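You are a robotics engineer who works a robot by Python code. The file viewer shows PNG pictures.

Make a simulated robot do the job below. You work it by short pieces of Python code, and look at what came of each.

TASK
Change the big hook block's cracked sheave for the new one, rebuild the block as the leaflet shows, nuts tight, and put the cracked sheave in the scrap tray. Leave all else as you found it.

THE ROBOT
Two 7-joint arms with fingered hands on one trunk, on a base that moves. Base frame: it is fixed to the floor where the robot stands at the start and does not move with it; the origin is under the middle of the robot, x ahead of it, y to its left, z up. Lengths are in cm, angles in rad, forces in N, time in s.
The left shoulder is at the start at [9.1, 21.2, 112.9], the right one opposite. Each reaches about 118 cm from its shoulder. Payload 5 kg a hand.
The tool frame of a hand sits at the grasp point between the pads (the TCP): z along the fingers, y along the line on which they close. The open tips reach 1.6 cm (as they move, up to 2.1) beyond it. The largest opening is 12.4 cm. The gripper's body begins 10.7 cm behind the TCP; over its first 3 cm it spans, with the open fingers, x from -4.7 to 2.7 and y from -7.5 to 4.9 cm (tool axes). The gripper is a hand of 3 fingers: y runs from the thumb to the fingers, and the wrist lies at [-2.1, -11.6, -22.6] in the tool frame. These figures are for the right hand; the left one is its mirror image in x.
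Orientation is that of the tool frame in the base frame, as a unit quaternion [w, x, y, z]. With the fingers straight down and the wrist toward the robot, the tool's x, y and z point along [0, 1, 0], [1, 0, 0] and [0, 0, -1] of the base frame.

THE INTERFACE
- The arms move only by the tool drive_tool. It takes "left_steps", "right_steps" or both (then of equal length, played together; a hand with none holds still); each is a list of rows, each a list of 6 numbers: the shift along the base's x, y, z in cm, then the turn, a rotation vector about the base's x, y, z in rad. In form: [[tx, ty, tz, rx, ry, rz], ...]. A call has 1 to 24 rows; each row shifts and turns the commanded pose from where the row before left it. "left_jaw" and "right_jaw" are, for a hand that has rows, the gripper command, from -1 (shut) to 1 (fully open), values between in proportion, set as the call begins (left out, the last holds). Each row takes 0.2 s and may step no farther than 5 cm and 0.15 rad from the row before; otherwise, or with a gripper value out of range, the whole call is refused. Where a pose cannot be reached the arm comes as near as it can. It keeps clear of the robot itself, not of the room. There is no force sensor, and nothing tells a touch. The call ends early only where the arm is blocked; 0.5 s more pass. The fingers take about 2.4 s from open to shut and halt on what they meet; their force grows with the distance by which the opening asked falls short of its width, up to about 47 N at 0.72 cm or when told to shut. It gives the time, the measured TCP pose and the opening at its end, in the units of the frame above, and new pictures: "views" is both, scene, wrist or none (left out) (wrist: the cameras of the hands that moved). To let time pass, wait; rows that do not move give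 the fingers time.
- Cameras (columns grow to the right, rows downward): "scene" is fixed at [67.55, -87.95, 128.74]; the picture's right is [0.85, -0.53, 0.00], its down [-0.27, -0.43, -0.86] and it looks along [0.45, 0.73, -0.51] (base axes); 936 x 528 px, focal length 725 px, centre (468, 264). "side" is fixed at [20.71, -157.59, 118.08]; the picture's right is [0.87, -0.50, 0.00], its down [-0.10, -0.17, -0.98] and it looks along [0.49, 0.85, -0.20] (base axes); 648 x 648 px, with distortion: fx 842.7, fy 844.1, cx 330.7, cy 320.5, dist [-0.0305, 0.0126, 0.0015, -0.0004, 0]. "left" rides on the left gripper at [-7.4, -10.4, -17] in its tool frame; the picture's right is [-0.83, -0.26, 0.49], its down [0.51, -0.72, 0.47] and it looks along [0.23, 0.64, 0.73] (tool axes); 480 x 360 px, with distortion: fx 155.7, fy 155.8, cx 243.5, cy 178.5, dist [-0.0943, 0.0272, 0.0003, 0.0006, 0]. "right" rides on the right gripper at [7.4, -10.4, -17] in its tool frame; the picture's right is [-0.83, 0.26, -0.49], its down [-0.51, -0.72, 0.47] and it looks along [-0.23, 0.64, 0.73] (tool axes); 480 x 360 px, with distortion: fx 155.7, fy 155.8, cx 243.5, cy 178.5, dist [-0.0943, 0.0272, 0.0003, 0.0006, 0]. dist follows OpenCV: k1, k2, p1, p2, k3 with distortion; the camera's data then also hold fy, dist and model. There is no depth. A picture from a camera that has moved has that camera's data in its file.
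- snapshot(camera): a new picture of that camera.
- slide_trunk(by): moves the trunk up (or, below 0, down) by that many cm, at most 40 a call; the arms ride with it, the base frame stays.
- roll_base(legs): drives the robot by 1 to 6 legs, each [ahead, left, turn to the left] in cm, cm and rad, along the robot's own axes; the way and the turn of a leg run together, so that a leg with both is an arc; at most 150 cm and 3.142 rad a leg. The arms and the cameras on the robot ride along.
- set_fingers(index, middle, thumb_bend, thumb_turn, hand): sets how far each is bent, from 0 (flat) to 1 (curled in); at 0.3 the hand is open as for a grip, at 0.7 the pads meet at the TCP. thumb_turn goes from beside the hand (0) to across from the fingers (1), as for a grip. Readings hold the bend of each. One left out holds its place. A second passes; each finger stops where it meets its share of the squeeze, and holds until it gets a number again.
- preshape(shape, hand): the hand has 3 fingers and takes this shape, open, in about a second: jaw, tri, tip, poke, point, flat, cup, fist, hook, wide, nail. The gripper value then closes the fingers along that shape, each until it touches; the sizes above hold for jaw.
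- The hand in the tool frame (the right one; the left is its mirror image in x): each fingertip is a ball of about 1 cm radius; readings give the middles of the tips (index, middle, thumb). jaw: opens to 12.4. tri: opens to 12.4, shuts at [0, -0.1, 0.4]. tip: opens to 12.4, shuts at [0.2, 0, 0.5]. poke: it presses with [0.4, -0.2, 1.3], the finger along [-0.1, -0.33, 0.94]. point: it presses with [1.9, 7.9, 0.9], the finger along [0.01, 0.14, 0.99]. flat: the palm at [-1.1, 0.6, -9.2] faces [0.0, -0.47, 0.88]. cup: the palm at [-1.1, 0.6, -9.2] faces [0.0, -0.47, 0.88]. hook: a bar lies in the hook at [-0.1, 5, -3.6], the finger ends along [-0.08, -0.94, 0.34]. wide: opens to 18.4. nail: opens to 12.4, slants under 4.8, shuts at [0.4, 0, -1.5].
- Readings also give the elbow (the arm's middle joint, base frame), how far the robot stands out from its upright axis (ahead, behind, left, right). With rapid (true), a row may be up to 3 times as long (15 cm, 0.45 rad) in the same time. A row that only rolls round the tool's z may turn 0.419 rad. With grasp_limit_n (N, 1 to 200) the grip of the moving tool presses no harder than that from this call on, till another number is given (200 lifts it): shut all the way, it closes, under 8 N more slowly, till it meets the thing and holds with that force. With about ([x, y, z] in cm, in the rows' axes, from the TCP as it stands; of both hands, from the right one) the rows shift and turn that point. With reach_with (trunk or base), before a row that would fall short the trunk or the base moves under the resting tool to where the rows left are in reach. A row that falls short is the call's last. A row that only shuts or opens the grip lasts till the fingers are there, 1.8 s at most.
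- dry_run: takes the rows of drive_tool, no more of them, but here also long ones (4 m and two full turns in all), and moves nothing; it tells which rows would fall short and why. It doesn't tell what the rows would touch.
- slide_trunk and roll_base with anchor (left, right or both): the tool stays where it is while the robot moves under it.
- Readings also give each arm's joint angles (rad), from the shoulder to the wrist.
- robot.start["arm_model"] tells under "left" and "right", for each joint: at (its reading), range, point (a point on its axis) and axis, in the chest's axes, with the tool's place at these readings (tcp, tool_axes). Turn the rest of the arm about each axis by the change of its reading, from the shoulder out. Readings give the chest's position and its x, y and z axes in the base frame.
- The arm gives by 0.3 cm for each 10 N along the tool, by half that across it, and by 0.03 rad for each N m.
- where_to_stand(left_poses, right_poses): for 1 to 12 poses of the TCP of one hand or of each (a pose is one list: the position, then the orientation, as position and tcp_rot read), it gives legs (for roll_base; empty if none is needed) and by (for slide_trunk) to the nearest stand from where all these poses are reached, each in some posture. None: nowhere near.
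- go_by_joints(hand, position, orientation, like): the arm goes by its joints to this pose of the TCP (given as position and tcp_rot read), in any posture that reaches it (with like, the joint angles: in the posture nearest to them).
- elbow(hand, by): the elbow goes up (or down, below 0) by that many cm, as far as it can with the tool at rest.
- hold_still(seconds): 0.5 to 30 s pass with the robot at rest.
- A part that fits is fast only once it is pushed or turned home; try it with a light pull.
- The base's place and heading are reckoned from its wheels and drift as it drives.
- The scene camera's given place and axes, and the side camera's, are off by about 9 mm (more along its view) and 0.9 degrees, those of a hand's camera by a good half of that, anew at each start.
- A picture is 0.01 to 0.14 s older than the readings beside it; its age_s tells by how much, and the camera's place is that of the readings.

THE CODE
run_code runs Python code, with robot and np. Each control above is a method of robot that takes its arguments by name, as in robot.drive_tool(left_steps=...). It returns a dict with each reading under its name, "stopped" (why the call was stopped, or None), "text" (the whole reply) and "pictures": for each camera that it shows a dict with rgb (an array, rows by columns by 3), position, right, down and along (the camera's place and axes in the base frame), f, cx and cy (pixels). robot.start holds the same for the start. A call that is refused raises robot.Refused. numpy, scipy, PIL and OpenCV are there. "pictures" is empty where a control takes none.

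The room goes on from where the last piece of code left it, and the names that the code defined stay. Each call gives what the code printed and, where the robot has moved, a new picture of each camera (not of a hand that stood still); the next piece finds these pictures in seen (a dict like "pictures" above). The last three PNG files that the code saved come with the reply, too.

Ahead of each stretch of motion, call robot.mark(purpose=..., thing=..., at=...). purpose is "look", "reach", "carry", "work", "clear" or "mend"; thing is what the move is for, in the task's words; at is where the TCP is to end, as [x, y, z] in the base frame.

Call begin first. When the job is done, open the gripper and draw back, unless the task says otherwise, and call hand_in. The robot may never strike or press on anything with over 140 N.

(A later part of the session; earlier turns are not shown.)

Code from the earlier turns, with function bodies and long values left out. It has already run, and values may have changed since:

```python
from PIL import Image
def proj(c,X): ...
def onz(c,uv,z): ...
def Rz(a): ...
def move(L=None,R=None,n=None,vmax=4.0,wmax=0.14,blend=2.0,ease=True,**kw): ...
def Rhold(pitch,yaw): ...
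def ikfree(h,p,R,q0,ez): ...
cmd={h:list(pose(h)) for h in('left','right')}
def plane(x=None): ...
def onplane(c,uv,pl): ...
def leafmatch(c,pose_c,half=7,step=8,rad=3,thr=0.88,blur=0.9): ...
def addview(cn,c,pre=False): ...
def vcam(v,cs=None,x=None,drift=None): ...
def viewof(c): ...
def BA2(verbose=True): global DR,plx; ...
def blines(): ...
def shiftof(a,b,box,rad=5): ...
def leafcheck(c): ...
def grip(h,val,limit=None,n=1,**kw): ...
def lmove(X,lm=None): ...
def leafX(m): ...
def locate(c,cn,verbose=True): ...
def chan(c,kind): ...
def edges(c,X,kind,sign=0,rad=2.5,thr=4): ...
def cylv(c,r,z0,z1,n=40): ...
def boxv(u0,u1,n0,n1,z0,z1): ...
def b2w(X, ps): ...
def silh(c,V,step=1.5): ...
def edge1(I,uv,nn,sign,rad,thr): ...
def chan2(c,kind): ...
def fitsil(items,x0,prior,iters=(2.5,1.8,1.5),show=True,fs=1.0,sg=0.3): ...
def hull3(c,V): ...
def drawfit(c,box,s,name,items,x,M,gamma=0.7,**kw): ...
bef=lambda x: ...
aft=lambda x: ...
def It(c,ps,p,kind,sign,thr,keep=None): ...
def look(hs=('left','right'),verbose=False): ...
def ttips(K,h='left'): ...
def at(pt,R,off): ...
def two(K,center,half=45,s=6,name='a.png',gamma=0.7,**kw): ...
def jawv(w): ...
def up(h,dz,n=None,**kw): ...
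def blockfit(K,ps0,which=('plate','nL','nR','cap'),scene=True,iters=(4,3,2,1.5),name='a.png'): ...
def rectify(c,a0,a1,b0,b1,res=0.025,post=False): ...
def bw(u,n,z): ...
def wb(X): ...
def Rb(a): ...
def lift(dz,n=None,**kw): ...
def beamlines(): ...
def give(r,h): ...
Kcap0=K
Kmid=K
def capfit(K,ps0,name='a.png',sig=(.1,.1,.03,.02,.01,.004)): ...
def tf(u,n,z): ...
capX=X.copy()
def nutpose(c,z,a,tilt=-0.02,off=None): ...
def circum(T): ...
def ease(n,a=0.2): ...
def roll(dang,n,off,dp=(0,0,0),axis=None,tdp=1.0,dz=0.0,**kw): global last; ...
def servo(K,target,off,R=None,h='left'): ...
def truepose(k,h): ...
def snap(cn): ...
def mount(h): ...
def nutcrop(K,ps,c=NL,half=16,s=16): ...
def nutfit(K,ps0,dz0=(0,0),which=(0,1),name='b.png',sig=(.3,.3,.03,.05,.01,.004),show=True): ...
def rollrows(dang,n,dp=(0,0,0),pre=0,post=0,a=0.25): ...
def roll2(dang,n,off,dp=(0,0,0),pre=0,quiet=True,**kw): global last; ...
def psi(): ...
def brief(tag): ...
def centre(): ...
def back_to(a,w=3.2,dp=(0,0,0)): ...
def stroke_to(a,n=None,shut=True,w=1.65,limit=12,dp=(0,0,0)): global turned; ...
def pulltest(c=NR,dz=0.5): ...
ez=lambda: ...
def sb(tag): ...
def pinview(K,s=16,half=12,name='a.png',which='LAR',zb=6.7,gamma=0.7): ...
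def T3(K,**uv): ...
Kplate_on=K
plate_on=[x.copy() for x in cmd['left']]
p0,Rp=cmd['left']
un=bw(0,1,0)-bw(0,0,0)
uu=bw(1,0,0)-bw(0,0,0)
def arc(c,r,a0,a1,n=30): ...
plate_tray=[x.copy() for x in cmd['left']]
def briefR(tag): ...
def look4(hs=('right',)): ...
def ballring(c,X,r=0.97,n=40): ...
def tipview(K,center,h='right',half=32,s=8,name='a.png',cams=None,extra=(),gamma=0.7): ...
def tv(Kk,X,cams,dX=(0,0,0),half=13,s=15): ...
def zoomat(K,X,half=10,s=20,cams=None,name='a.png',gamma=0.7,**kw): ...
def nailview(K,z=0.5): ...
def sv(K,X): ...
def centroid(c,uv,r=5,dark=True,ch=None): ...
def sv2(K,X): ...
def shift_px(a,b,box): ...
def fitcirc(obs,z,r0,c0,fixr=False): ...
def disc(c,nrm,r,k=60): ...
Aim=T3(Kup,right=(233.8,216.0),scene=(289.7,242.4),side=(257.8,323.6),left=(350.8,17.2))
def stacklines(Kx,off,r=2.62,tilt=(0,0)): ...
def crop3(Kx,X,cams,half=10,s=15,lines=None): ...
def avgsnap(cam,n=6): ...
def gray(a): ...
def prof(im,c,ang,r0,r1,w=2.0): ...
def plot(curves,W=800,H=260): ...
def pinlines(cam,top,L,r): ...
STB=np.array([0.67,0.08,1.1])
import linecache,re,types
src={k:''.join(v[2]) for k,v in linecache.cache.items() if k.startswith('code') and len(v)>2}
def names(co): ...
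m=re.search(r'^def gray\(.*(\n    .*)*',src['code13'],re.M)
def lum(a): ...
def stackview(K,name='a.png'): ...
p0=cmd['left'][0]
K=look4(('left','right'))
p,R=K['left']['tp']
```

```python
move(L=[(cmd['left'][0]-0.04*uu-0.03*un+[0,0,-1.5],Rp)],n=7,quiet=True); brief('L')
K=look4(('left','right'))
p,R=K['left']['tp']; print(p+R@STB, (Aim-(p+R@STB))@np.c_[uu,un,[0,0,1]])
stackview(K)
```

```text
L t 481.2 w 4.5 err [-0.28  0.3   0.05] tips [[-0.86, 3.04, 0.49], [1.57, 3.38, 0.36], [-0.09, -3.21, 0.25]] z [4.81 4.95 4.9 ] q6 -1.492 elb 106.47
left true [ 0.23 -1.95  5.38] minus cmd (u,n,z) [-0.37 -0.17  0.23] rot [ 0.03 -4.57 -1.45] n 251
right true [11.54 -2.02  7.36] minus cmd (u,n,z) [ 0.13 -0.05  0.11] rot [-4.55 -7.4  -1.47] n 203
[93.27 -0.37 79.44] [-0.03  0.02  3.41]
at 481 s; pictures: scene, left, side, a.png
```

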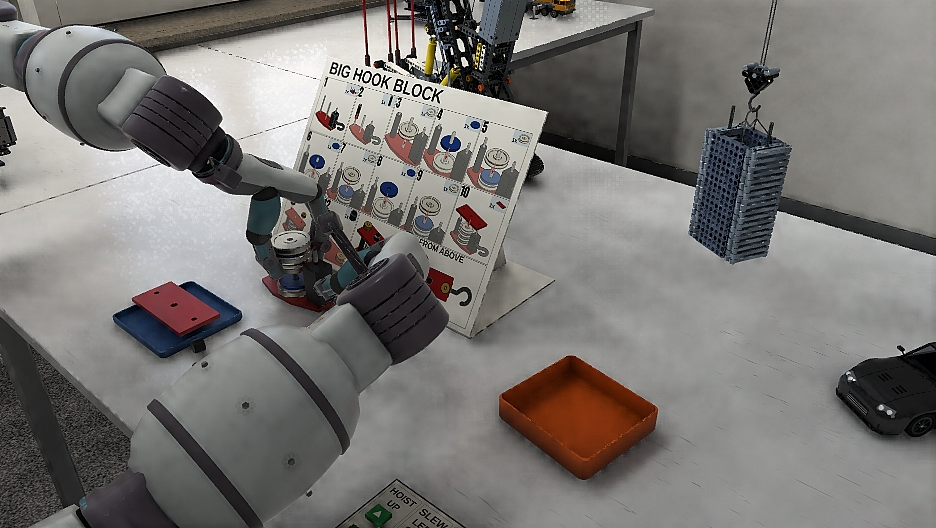

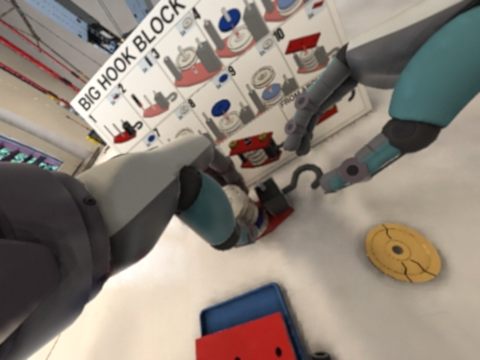

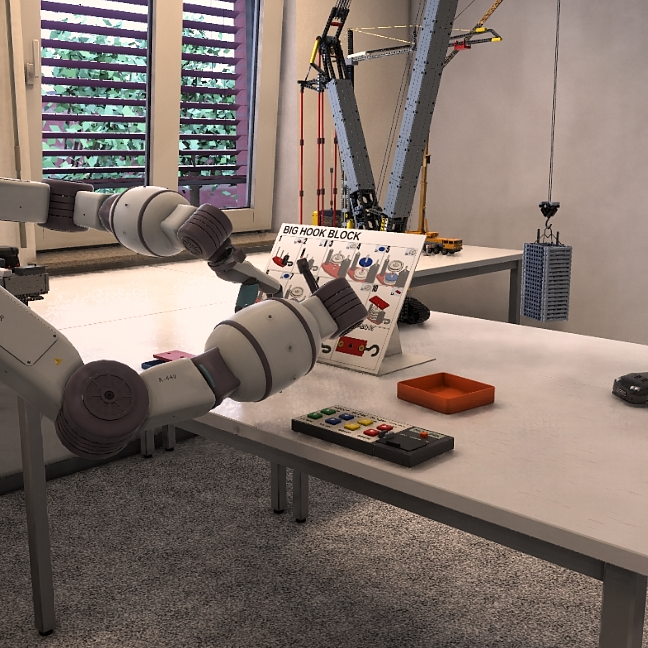

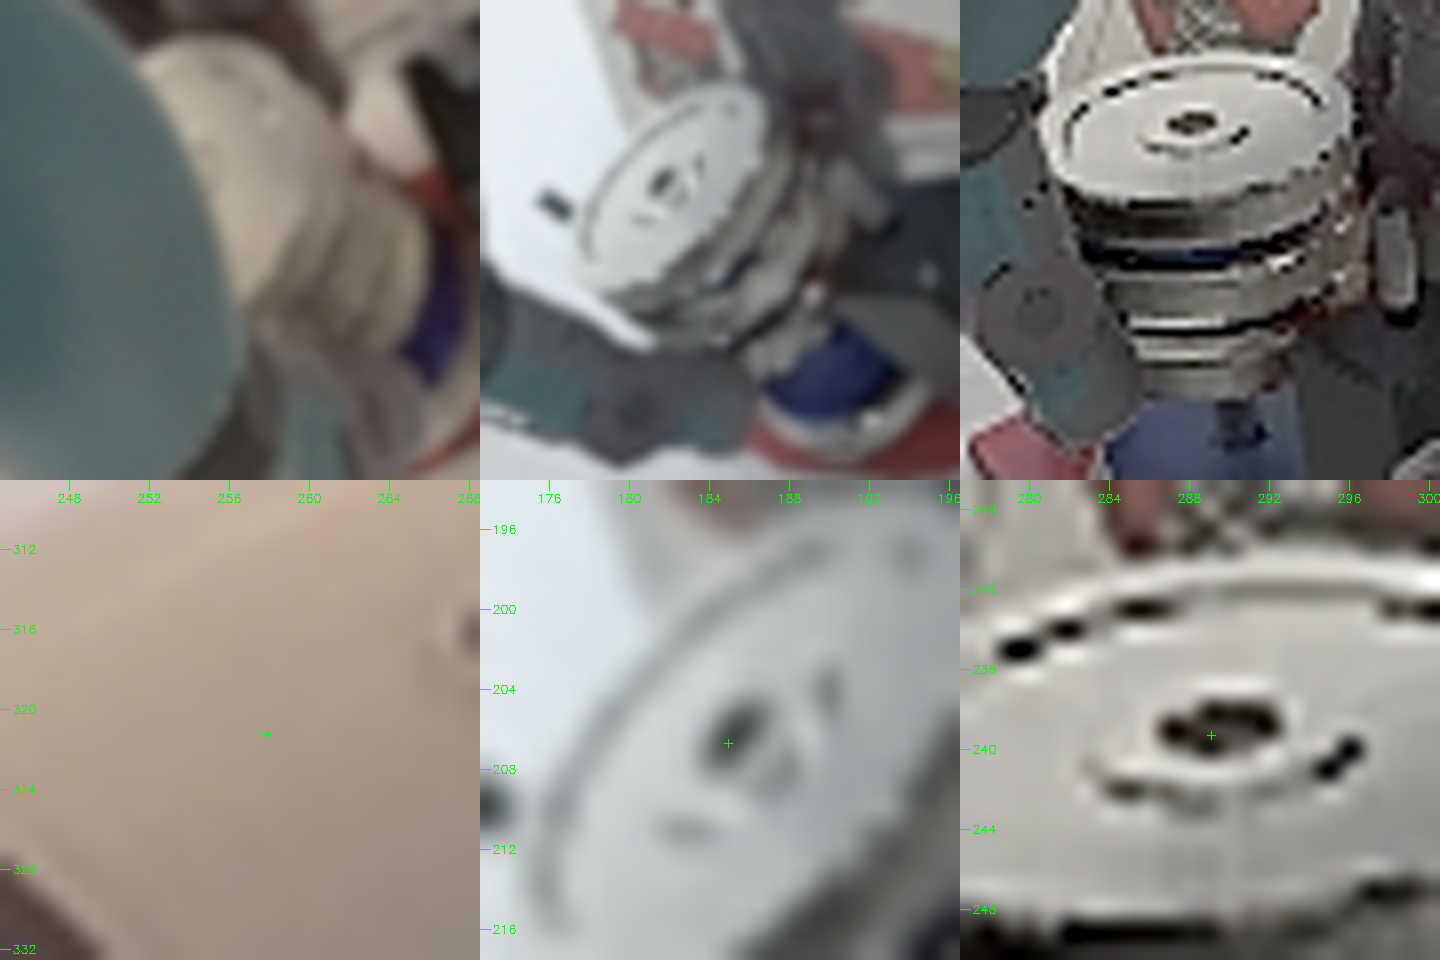

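```python
p=cmd['left'][0].copy(); print(p); p[2]=77.97
move(L=[(p,Rp)],n=7,quiet=True); brief('L')
K=look4(('left','right'))
p,R=K['left']['tp']; print(p+R@STB, (Aim-(p+R@STB))@np.c_[uu,un,[0,0,1]])
stackview(K)
```

```text
[93.63 -1.35 80.3 ]
L t 482.9 w 4.5 err [-0.3   0.34  0.08] tips [[-0.86, 3.04, 0.49], [1.57, 3.38, 0.36], [-0.09, -3.21, 0.25]] z [2.51 2.64 2.6 ] q6 -1.468 elb 105.16
left true [ 0.22 -1.95  3.1 ] minus cmd (u,n,z) [-0.38 -0.17  0.28] rot [ 0.05 -3.68 -1.73] n 254
right true [11.54 -2.03  7.37] minus cmd (u,n,z) [ 0.12 -0.07  0.13] rot [-4.52 -7.25 -1.34] n 204
[93.27 -0.36 77.16] [-0.04  0.01  5.69]
at 483 s; pictures: scene, left, side, a.png
```

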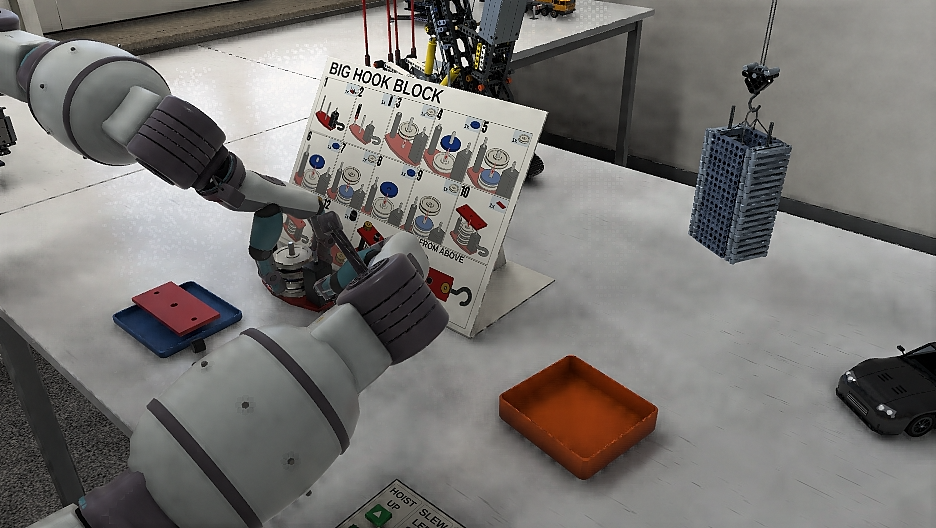

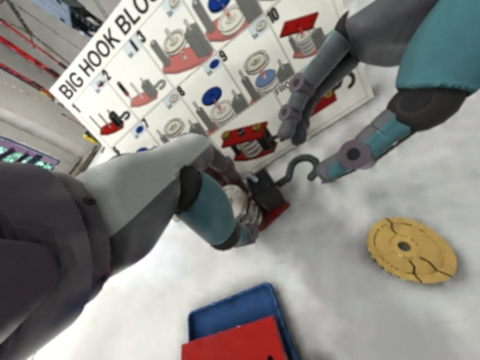

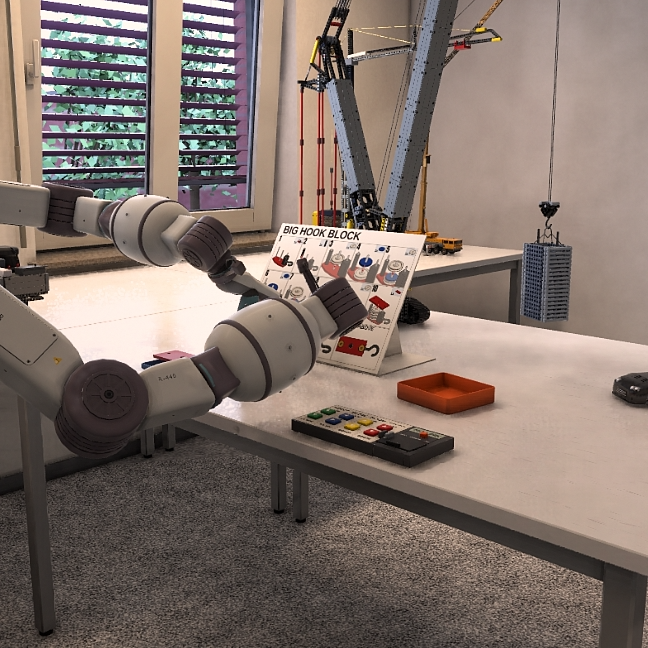

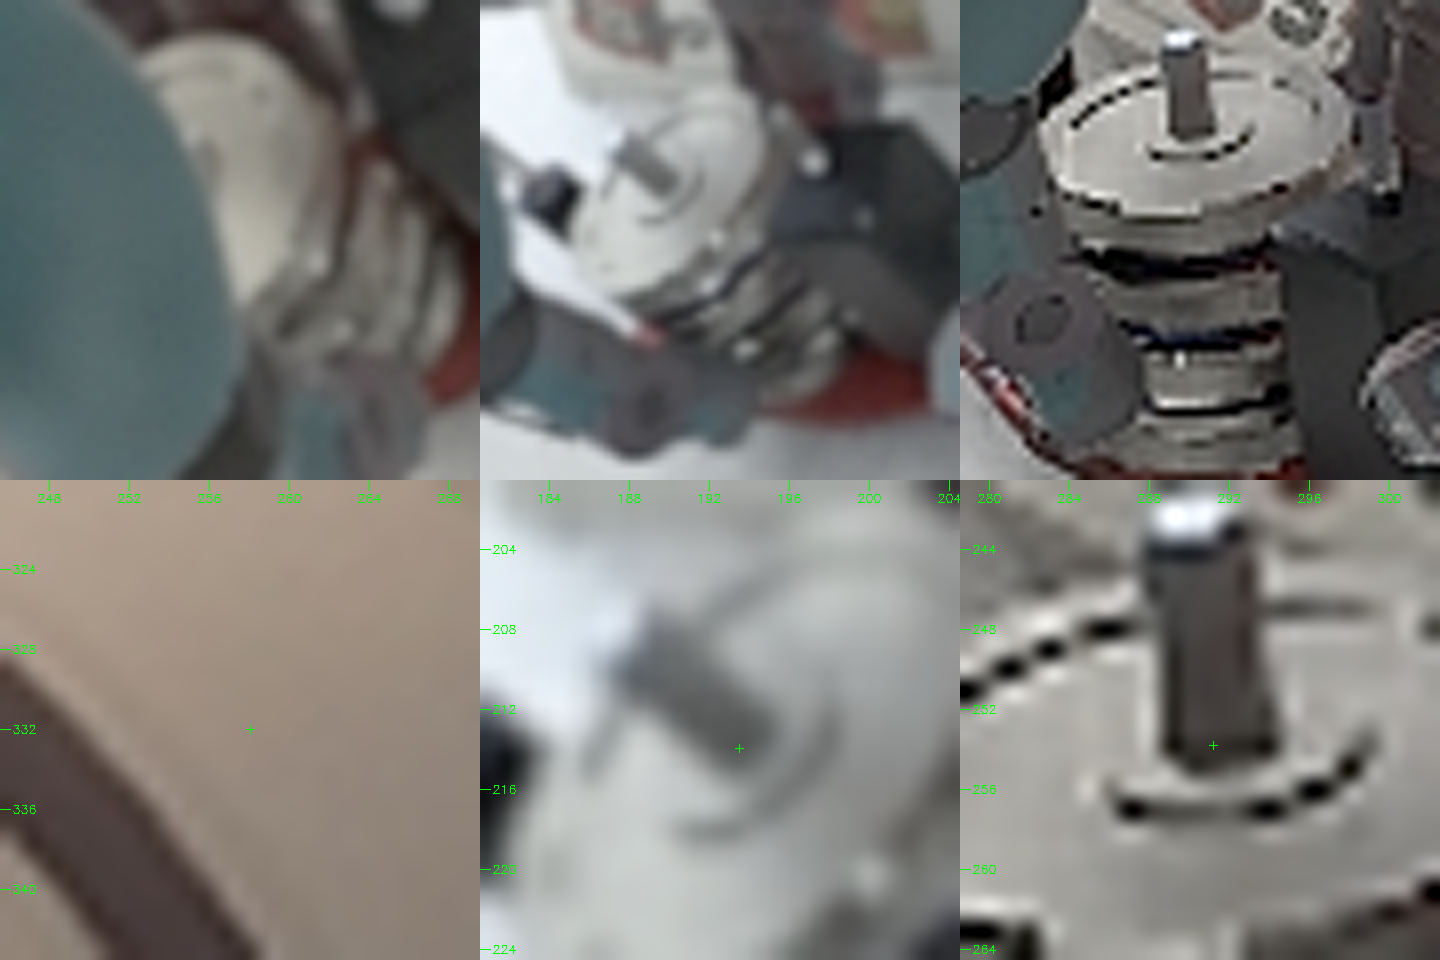

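```python
robot.mark(purpose='clear',thing='upper sheaves and spacers',at=[float(v) for v in cmd['left'][0]+[0,0,7.6]])
grip('left',jawv(7.2),quiet=True); brief('open')
up('left',7.6,n=7,quiet=True)
Kup=look4(('left','right'))
pt=plate_tray[0]-0.2*un
robot.mark(purpose='reach',thing='top plate',at=[float(v) for v in pt])
p0=cmd['left'][0].copy()
move(L=[(np.r_[0.55*p0[:2]+0.45*pt[:2],85.8],Rp),(pt+[0,0,6],Rp),(pt+[0,0,2.6],Rp)],n=12,quiet=True); brief('over plate')
K=look4(('left','right'))
hdg=0.065
SRp=Aim+Rz(hdg)@(5.0*uu)+[0,0,0.45]; SLp=Aim-Rz(hdg)@(4.54*uu)+[0,0,0.45]
zoomat(Kup,[SLp,Aim,SRp],half=10,s=14,cams=['left','right','scene'],name='b.png')
zoomat(K,[np.array([77.2,1.4,77.37])],half=60,s=4,cams=['left','right','scene'])
```

```text
open t 484.5 w 7.13 err [-0.29  0.36  0.11] tips [[-0.77, 4.63, 0.51], [1.49, 4.65, 0.54], [0.02, -4.71, 0.44]] z [2.55 2.52 2.4 ] q6 -1.468 elb 105.13
left true [ 0.19 -2.03 10.65] minus cmd (u,n,z) [-0.41 -0.25  0.23] rot [-0.45 -2.89 -1.54] n 227
right true [11.56 -2.01  7.37] minus cmd (u,n,z) [ 0.14 -0.05  0.12] rot [-4.88 -7.36 -1.87] n 197
over plate t 489.0 w 7.14 err [-0.42  0.4   0.02] tips [[-0.77, 4.63, 0.51], [1.49, 4.65, 0.54], [0.02, -4.71, 0.44]] z [4.31 4.28 4.14] q6 -1.698 elb 105.57
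left true [ -6.54 -16.73   4.95] minus cmd (u,n,z) [-0.49 -0.18  0.18] rot [ 0.64 -3.96 -0.77] n 156
right true [11.54 -2.02  7.36] minus cmd (u,n,z) [ 0.12 -0.06  0.12] rot [-4.73 -7.04 -1.45] n 209
at 489 s; pictures: scene, left, side, b.png, a.png
```

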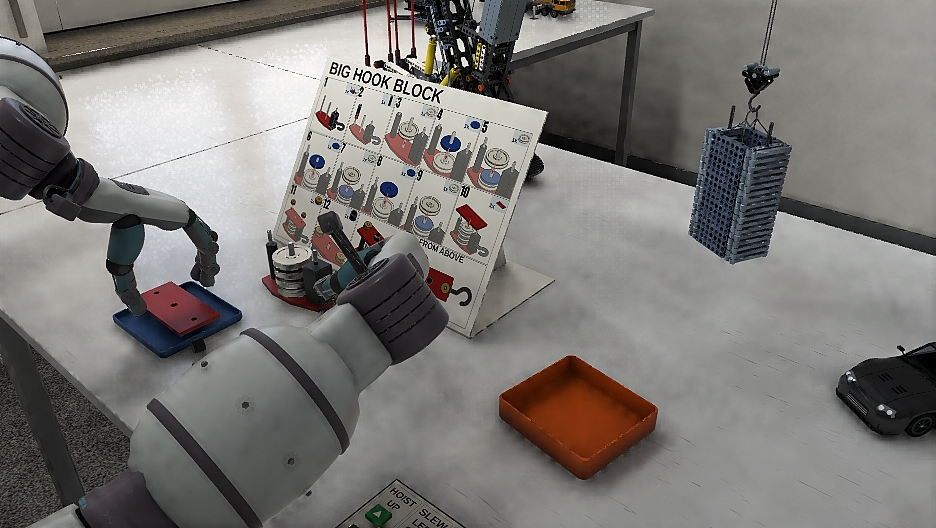

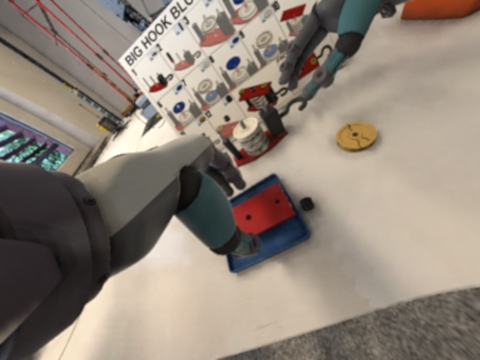

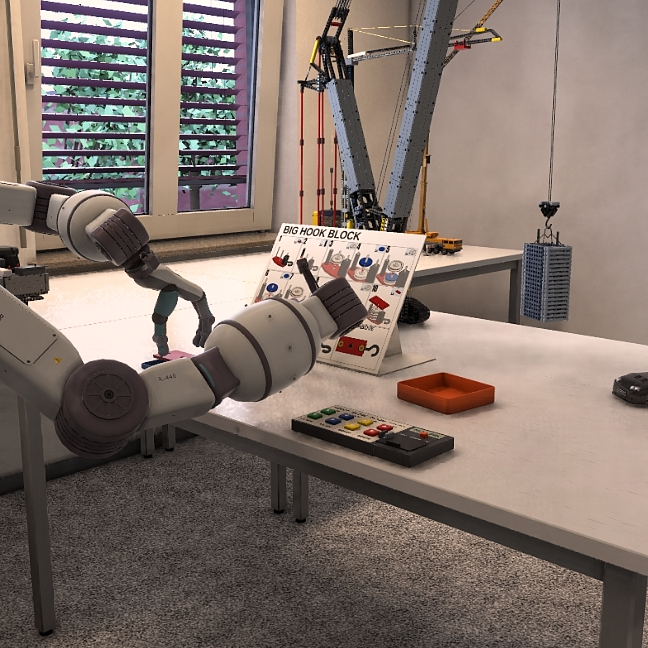

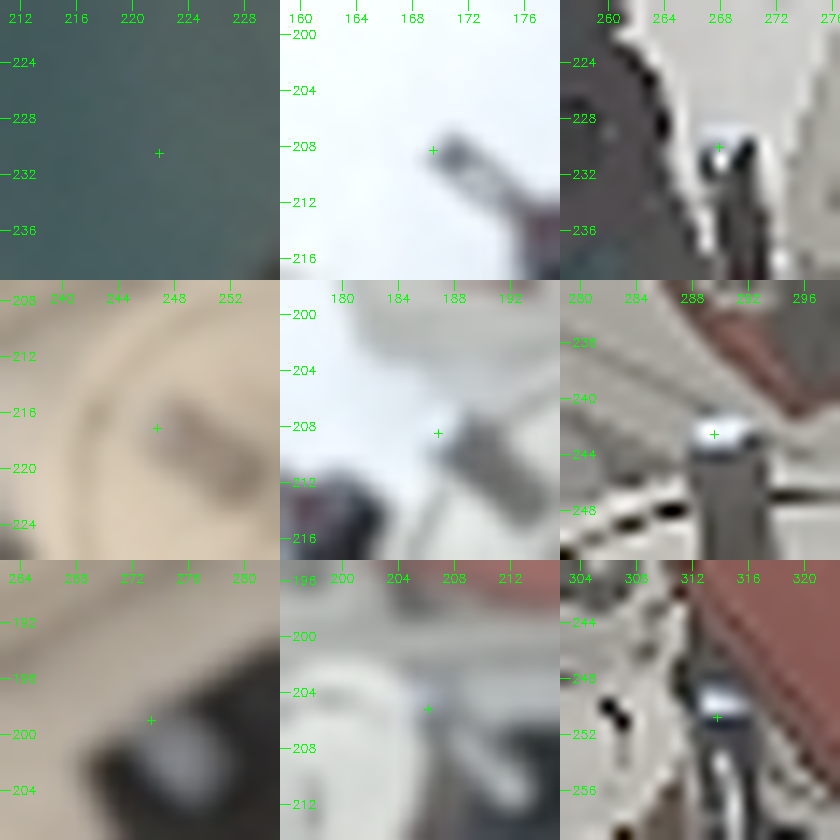

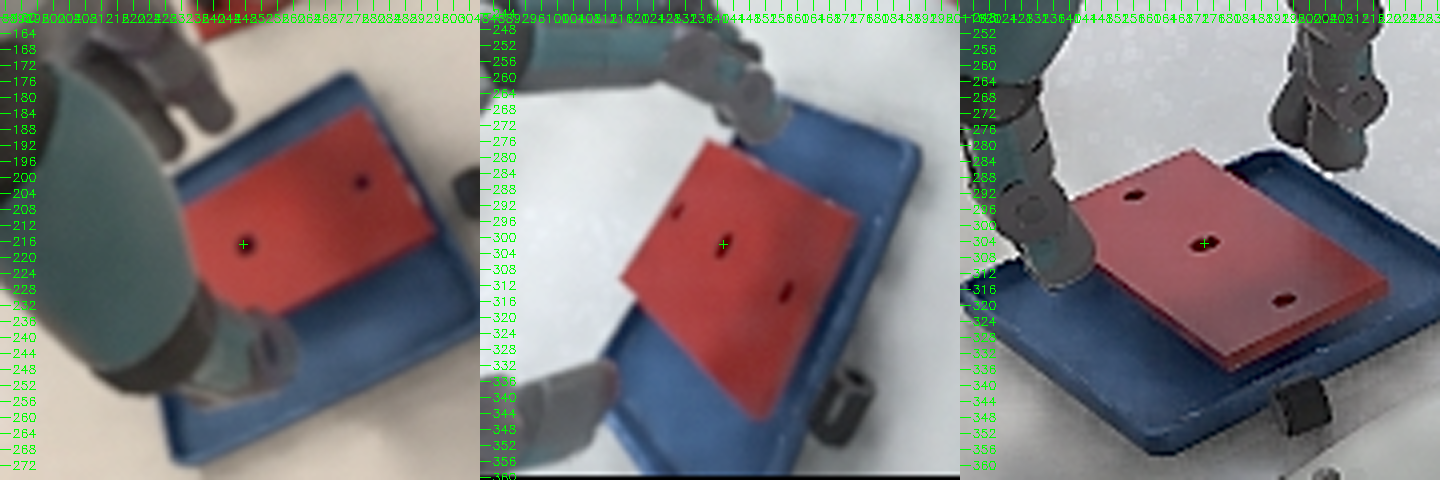

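```python
def avgK(K,n=6):
    for c in K: K[c]['rgb']=np.clip(avgsnap(c,n),0,255).astype(np.uint8)
    return K
K=avgK(K); Kpl=K
PA=np.array([77.2,1.4,77.37]); PRh=PA+5.0*uu; PLh=PA-4.54*uu
zoomat(K,[PLh,PA,PRh],half=8,s=16,cams=['left','right','scene'],name='a.png')
zoomat(K,[capX],half=14,s=18,cams=['left','right','scene'],name='b.png',gamma=0.45)
zoomat(K,[SLp,Aim,SRp],half=8,s=16,cams=['left','right','scene'],name='c.png')
```

```text
at 489 s; pictures: a.png, b.png, c.png
```

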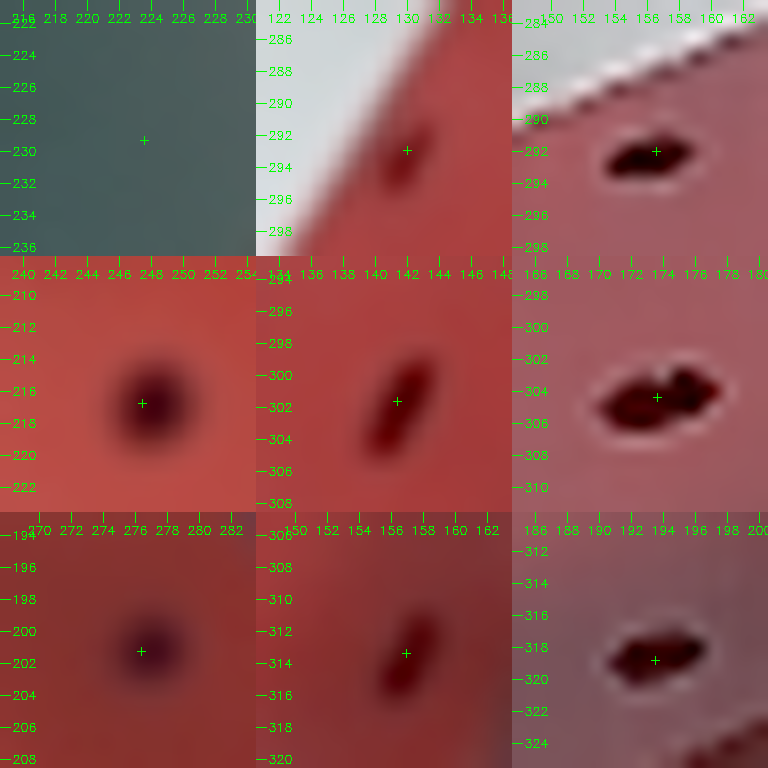

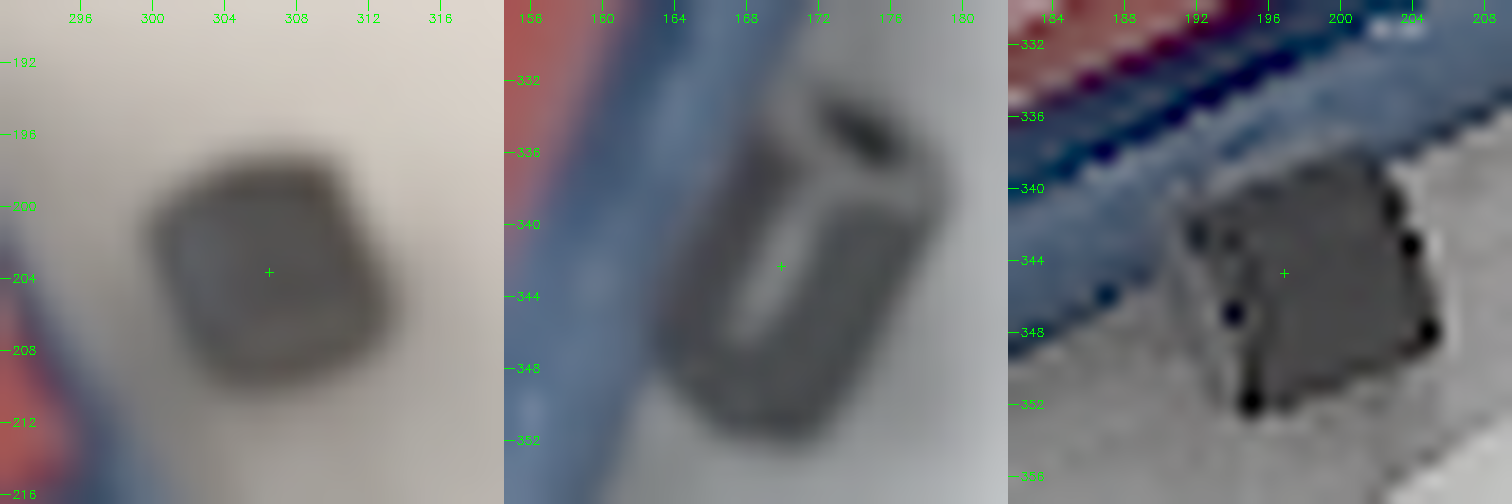

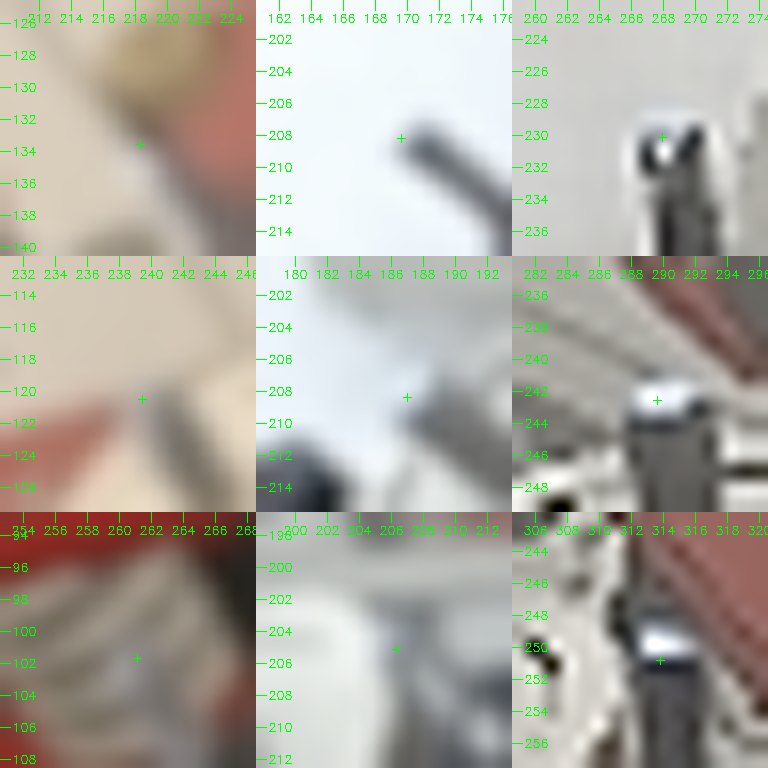

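```python
PA=T3(K,left=(248.0,216.8),right=(141.3,302.1),scene=(173.7,304.6))
PRh=T3(K,left=(277.0,201.2),right=(156.9,313.6),scene=(193.6,318.7))
PLh=onz(K['scene'],(156.1,292.5),PA[2]-(PRh[2]-PA[2])*0.9); print(PLh,onz(K['right'],(129.9,293.3),PLh[2]))
d=PRh-PA; print('plate heading',np.arctan2(d[0],-d[1]),np.linalg.norm(d[:2]),d[2]); d=PRh-PLh; print(np.arctan2(d[0],-d[1]),np.linalg.norm(d[:2]))
p,R=K['left']['tp']; print('axle hole in tool',R.T@(PA-p))
p,R=Kplate_on['left']['tp']; print('on: tool',R.T@(bw(-0.3,0.03,6.7)-p))
print('cam right',wb(np.array(K['right']['position'])),'left',wb(np.array(K['left']['position'])),'cap',wb(capX),'scene',wb(np.array(K['scene']['position'])))
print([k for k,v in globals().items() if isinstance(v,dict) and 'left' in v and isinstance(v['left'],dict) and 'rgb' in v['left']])
```

```text
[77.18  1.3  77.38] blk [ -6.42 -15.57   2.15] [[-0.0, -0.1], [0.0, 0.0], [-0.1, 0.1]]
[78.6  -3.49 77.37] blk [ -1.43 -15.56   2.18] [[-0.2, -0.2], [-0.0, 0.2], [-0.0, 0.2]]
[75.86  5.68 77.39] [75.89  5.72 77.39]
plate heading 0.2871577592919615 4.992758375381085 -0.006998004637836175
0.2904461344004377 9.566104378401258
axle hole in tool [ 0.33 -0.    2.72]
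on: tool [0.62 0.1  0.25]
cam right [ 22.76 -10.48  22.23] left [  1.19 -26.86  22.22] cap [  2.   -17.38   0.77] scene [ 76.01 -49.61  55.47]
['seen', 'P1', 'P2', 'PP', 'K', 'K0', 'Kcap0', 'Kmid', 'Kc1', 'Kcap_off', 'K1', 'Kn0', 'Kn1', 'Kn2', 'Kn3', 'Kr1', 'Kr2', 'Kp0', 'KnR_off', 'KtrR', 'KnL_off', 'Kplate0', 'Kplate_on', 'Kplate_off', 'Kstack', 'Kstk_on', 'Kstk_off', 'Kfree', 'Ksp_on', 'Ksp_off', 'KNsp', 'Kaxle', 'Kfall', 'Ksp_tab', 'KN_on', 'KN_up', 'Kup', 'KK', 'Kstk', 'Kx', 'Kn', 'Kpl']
at 489 s; pictures: none, as the robot has not moved
```

```python
p=cmd['left'][0]+0.18*uu+[0,0,-2.52]
move(L=[(p,Rp)],n=6,lj=jawv(6.5),quiet=True); brief('down')
grip('left',jawv(5.0),limit=12,quiet=True); brief('grip')
robot.mark(purpose='carry',thing='top plate',at=[float(v) for v in plate_on[0]-0.6*un])
up('left',2.5,n=5,quiet=True); brief('lift')
K=avgK(look4(('left','right')),4)
PA1=PA+[0,0,2.5]
zoomat(K,[PLh+[0,0,2.5],PA1,PRh+[0,0,2.5]],half=8,s=16,cams=['left','right','scene'],name='a.png')
zoomat(K,[np.array([77.7,1.2,76.8])],half=40,s=6,cams=['left','right','scene'],name='b.png')
print(Kcap0.keys())
Image.fromarray(np.hstack([two({c:KK_[c] for c in ('left','right')},bw(-0.23,0,8.0),half=16,s=12,name=None,gamma=0.45) for KK_ in (Kcap0,Kmid)])).save('c.png')
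```

```text
down t 490.5 w 6.52 err [-0.19  0.26  0.16] tips [[-0.79, 4.16, 0.54], [1.5, 4.15, 0.53], [-0.03, -4.24, 0.34]] z [1.88 1.89 1.88] q6 -1.679 elb 103.7
grip t 491.8 w 5.34 err [-0.19  0.25  0.13] tips [[-0.74, 3.64, 0.54], [1.51, 3.69, 0.44], [-0.01, -3.75, 0.26]] z [1.84 1.94 1.95] q6 -1.679 elb 103.7
lift t 493.2 w 5.26 err [-0.23  0.28  0.15] tips [[-0.74, 3.64, 0.54], [1.42, 3.61, 0.59], [-0.01, -3.75, 0.26]] z [4.36 4.31 4.46] q6 -1.702 elb 104.98
left true [ -6.27 -16.68   4.99] minus cmd (u,n,z) [-0.4  -0.12  0.25] rot [-0.57 -4.2  -1.59] n 159
right true [11.53 -2.03  7.37] minus cmd (u,n,z) [ 0.12 -0.06  0.13] rot [-4.58 -7.18 -1.52] n 208
dict_keys(['left', 'right'])
at 493 s; pictures: scene, left, side, a.png, b.png, c.png
```

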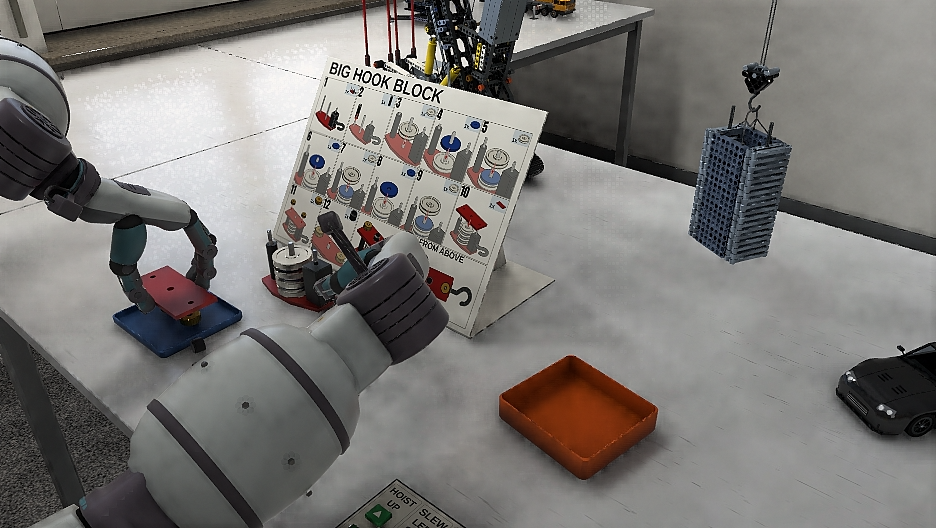

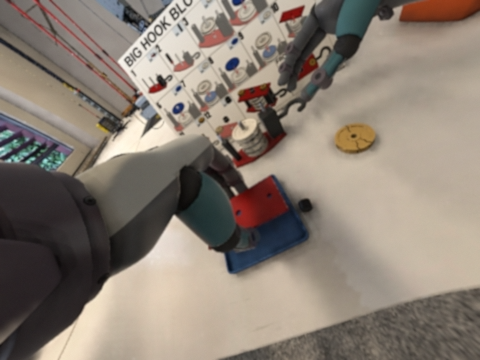

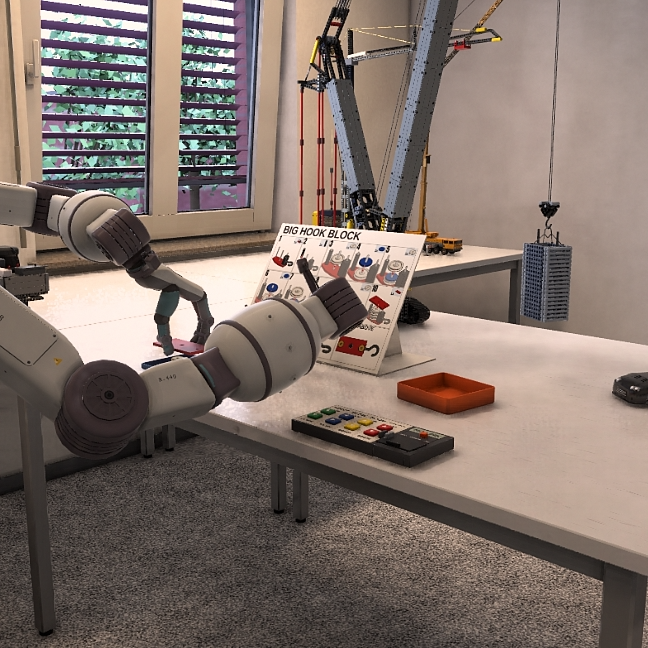

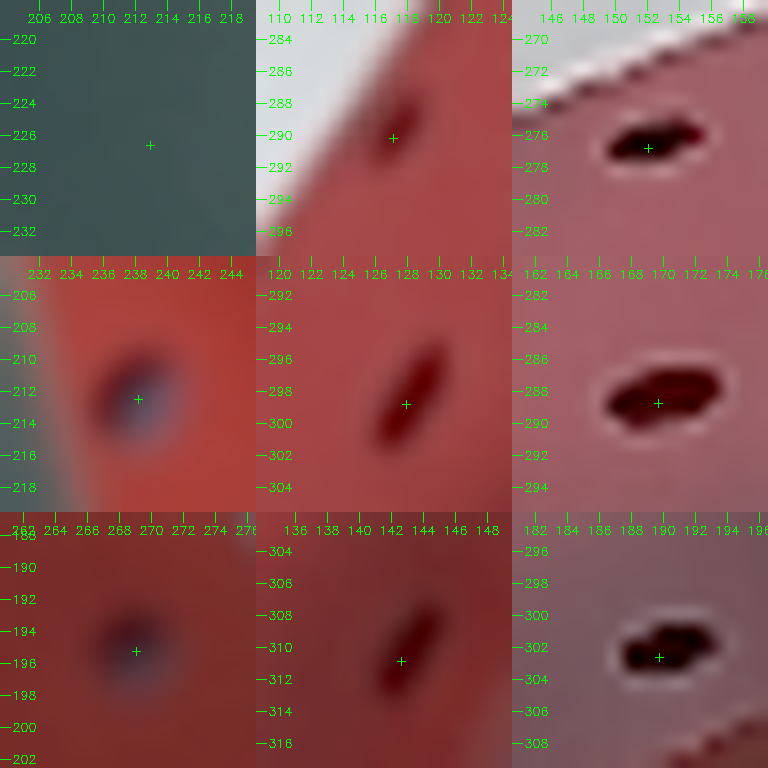

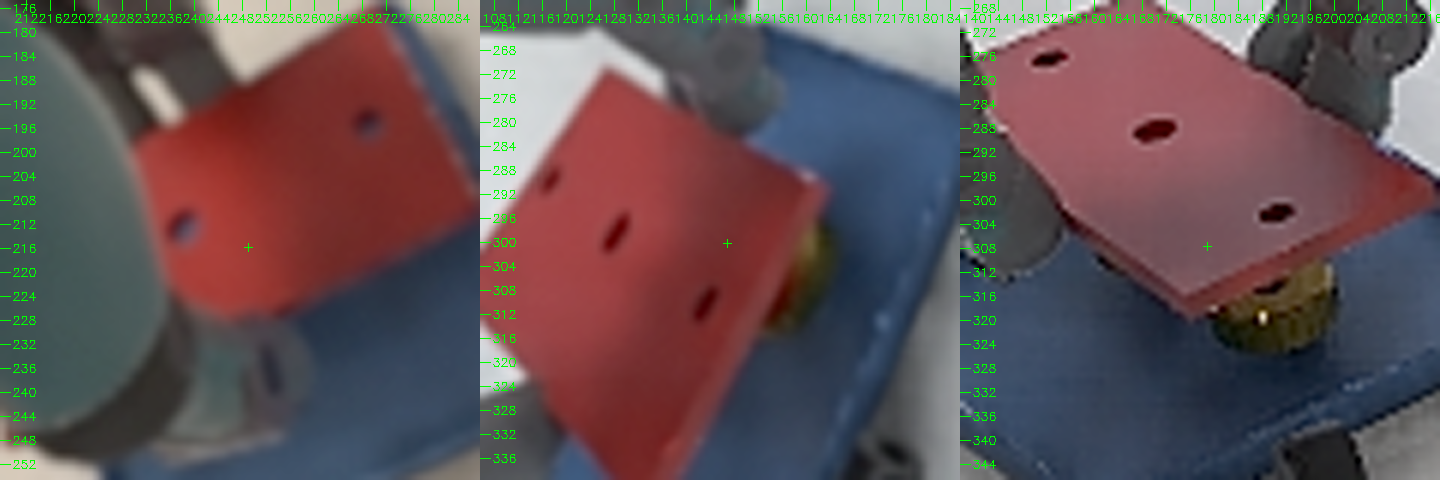

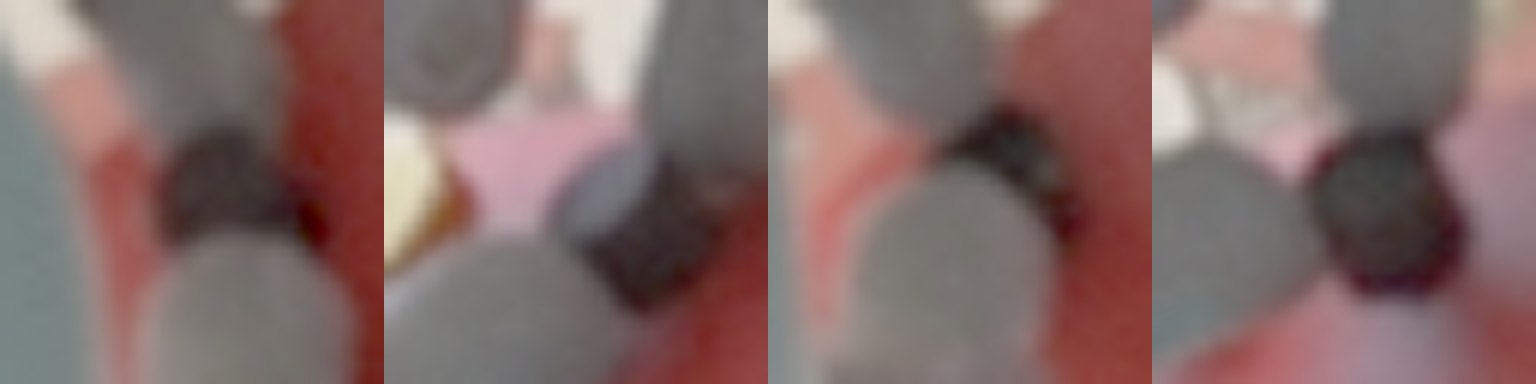

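```python
PA1=T3(K,left=(238.1,212.5),right=(128.2,298.3),scene=(170.0,288.3))
PR1=T3(K,left=(269.0,195.4),right=(143.0,310.3),scene=(190.3,302.0))
PL1=PA1-(PR1-PA1)*4.56/5.0; print(proj(K['scene'],PL1),proj(K['right'],PL1))
d=PR1-PA1; print('heading',np.arctan2(d[0],-d[1]),np.linalg.norm(d[:2]),d[2])
p,R=K['left']['tp']; tA=R.T@(PA1-p); tR=R.T@(PR1-p); print(tA,tR)
# pins
Kq=Kpl
Aim=np.mean([T3(Kup,left=(247.0,217.2),right=(187.1,208.3),scene=(289.9,242.4)),T3(Kq,left=(239.5,120.8),right=(187.2,208.3),scene=(289.9,242.4))],0)
for z in (83.3,83.4):
    print(z,onz(Kq['scene'],(314.0,249.8),z),onz(Kq['scene'],(268.2,230.2),z),onz(Kq['right'],(170.2,208.0),z))
```

```text
[77.22  1.35 79.86] blk [ -6.47 -15.53   4.63] [[-0.1, -0.2], [-0.1, 0.0], [-0.1, 0.2]]
[78.64 -3.45 79.86] blk [ -1.47 -15.51   4.67] [[-0.2, -0.4], [-0.1, 0.0], [-0.2, 0.4]]
[[152.53 276.62]] [[117.49 289.59]]
heading 0.28787036266445576 5.005868587900662 -0.0035144060124565613
[0.64 0.04 0.28] [-4.36  0.07  0.25]
[93.32 -0.39 82.85] blk [-0.31 -0.57  7.72] [[-0.1, -0.3], [-0.1, 0.1], [-0.1, 0.2]]
[93.35 -0.31 82.79] blk [-0.38 -0.53  7.66] [[-0.1, -0.1], [0.0, -0.0], [-0.1, 0.3]]
83.3 [95.11 -4.89 83.3 ] [91.78  3.9  83.3 ] [91.83  3.82 83.3 ]
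83.4 [95.05 -5.07 83.4 ] [91.73  3.7  83.4 ] [91.82  3.61 83.4 ]
at 493 s; pictures: none, as the robot has not moved
```

```python
Aim=np.array([93.33,-0.36,82.83]); HB=0.348
ub=np.array([np.sin(HB),-np.cos(HB),0]); nb=np.array([np.cos(HB),np.sin(HB),0])
SRp=Aim+5.0*ub+[0,0,0.55]; SLp=Aim-4.55*ub+[0,0,0.5]
Rpl=Rz(HB-0.2885)@Rp
eL=-0.36*uu-0.15*un+np.array([0,0,0.25])
tg=at(np.r_[Aim[:2],84.3],Rpl,tA)-eL
p0=cmd['left'][0].copy()
move(L=[(p0+[1.5,-0.1,5.2],Rp),(np.r_[0.3*p0[:2]+0.7*tg[:2],86.2],Rpl),(tg+[0,0,1.3],Rpl),(tg,Rpl)],n=16,quiet=True); brief('over')
K=avgK(look4(('left','right')),4)
p,R=K['left']['tp']; hA=p+R@tA; hR=p+R@tR; hL=hA-(hR-hA)*0.91
for h_,s_ in((hL,SLp),(hA,Aim),(hR,SRp)): print(np.round((s_-h_)@np.c_[ub,nb,[0,0,1]],2))
zoomat(K,[hL,hA,hR],half=8,s=16,cams=['left','right','scene'],name='a.png')
```

```text
over t 496.7 w 5.26 err [-0.34  0.4   0.1 ] tips [[-0.74, 3.64, 0.54], [1.42, 3.61, 0.59], [-0.01, -3.75, 0.26]] z [8.83 8.78 8.96] q6 -1.571 elb 108.24
left true [ 0.15 -1.88  9.5 ] minus cmd (u,n,z) [-0.43 -0.23  0.34] rot [2.24 0.64 1.15] n 248
right true [11.55 -2.02  7.37] minus cmd (u,n,z) [ 0.13 -0.06  0.12] rot [-4.78 -6.9  -1.45] n 200
[ 0.07  0.1  -1.08]
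[ 0.07  0.09 -1.56]
[ 0.06  0.08 -0.98]
at 497 s; pictures: scene, left, side, a.png
```

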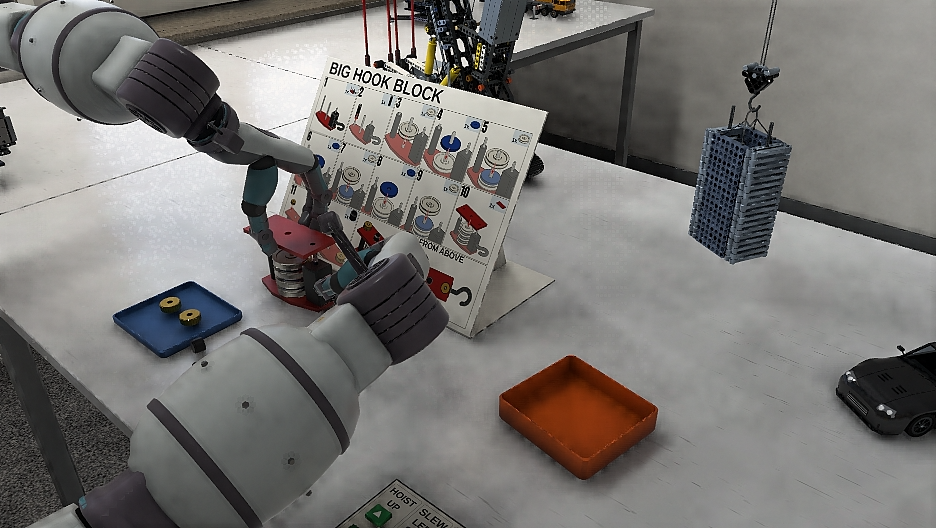

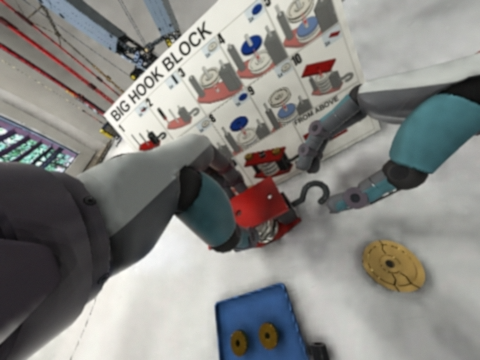

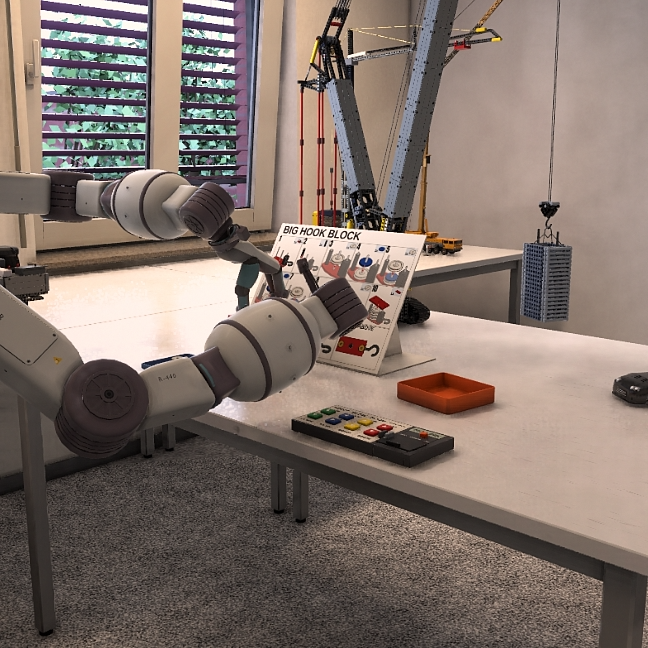

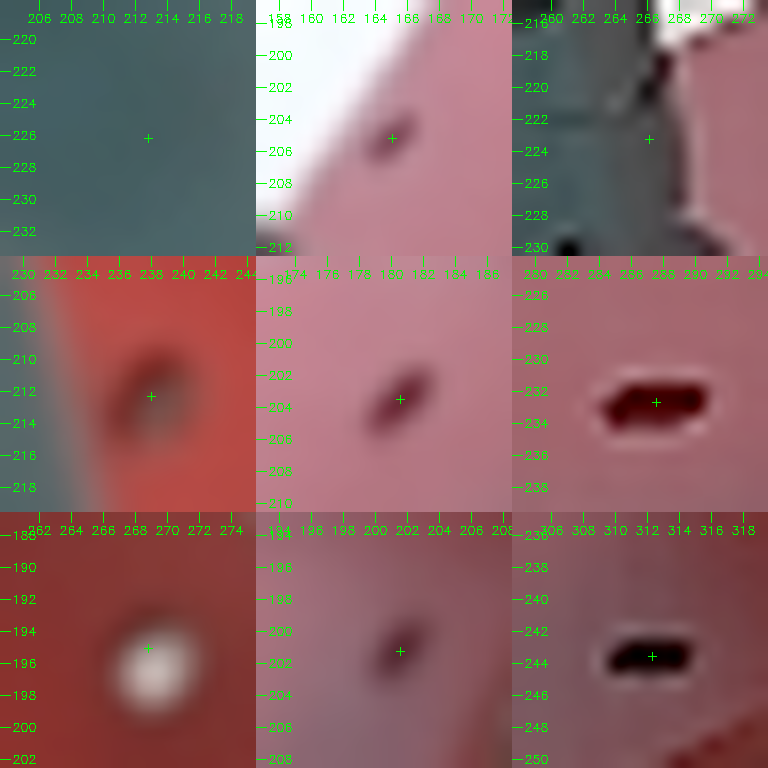

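```python
def platecheck(name='a.png'):
    K=avgK(look4(('left','right')),3)
    p,R=K['left']['tp']; hA=p+R@tA; hR=p+R@tR; hL=hA-(hR-hA)*0.91
    for h_,s_ in((hL,SLp),(hA,Aim),(hR,SRp)): print(np.round((s_-h_)@np.c_[ub,nb,[0,0,1]],2))
    zoomat(K,[hL,hA,hR],half=8,s=16,cams=['left','right','scene'],name=name); return K
move(L=[(cmd['left'][0]+0.07*ub+0.09*nb+[0,0,-0.3],Rpl)],n=3,quiet=True); brief('shift')
K=platecheck()
```

```text
shift t 497.5 w 5.26 err [-0.44  0.33  0.05] tips [[-0.74, 3.64, 0.54], [1.42, 3.61, 0.59], [-0.01, -3.75, 0.26]] z [8.48 8.43 8.61] q6 -1.567 elb 108.16
left true [ 0.22 -1.78  9.19] minus cmd (u,n,z) [-0.42 -0.23  0.33] rot [2.01 0.21 0.67] n 246
right true [11.54 -2.02  7.37] minus cmd (u,n,z) [ 0.12 -0.06  0.12] rot [-4.93 -6.81 -1.56] n 200
[-0.    0.   -0.77]
[-0.01 -0.   -1.24]
[-0.01 -0.01 -0.67]
at 498 s; pictures: scene, left, side, a.png
```

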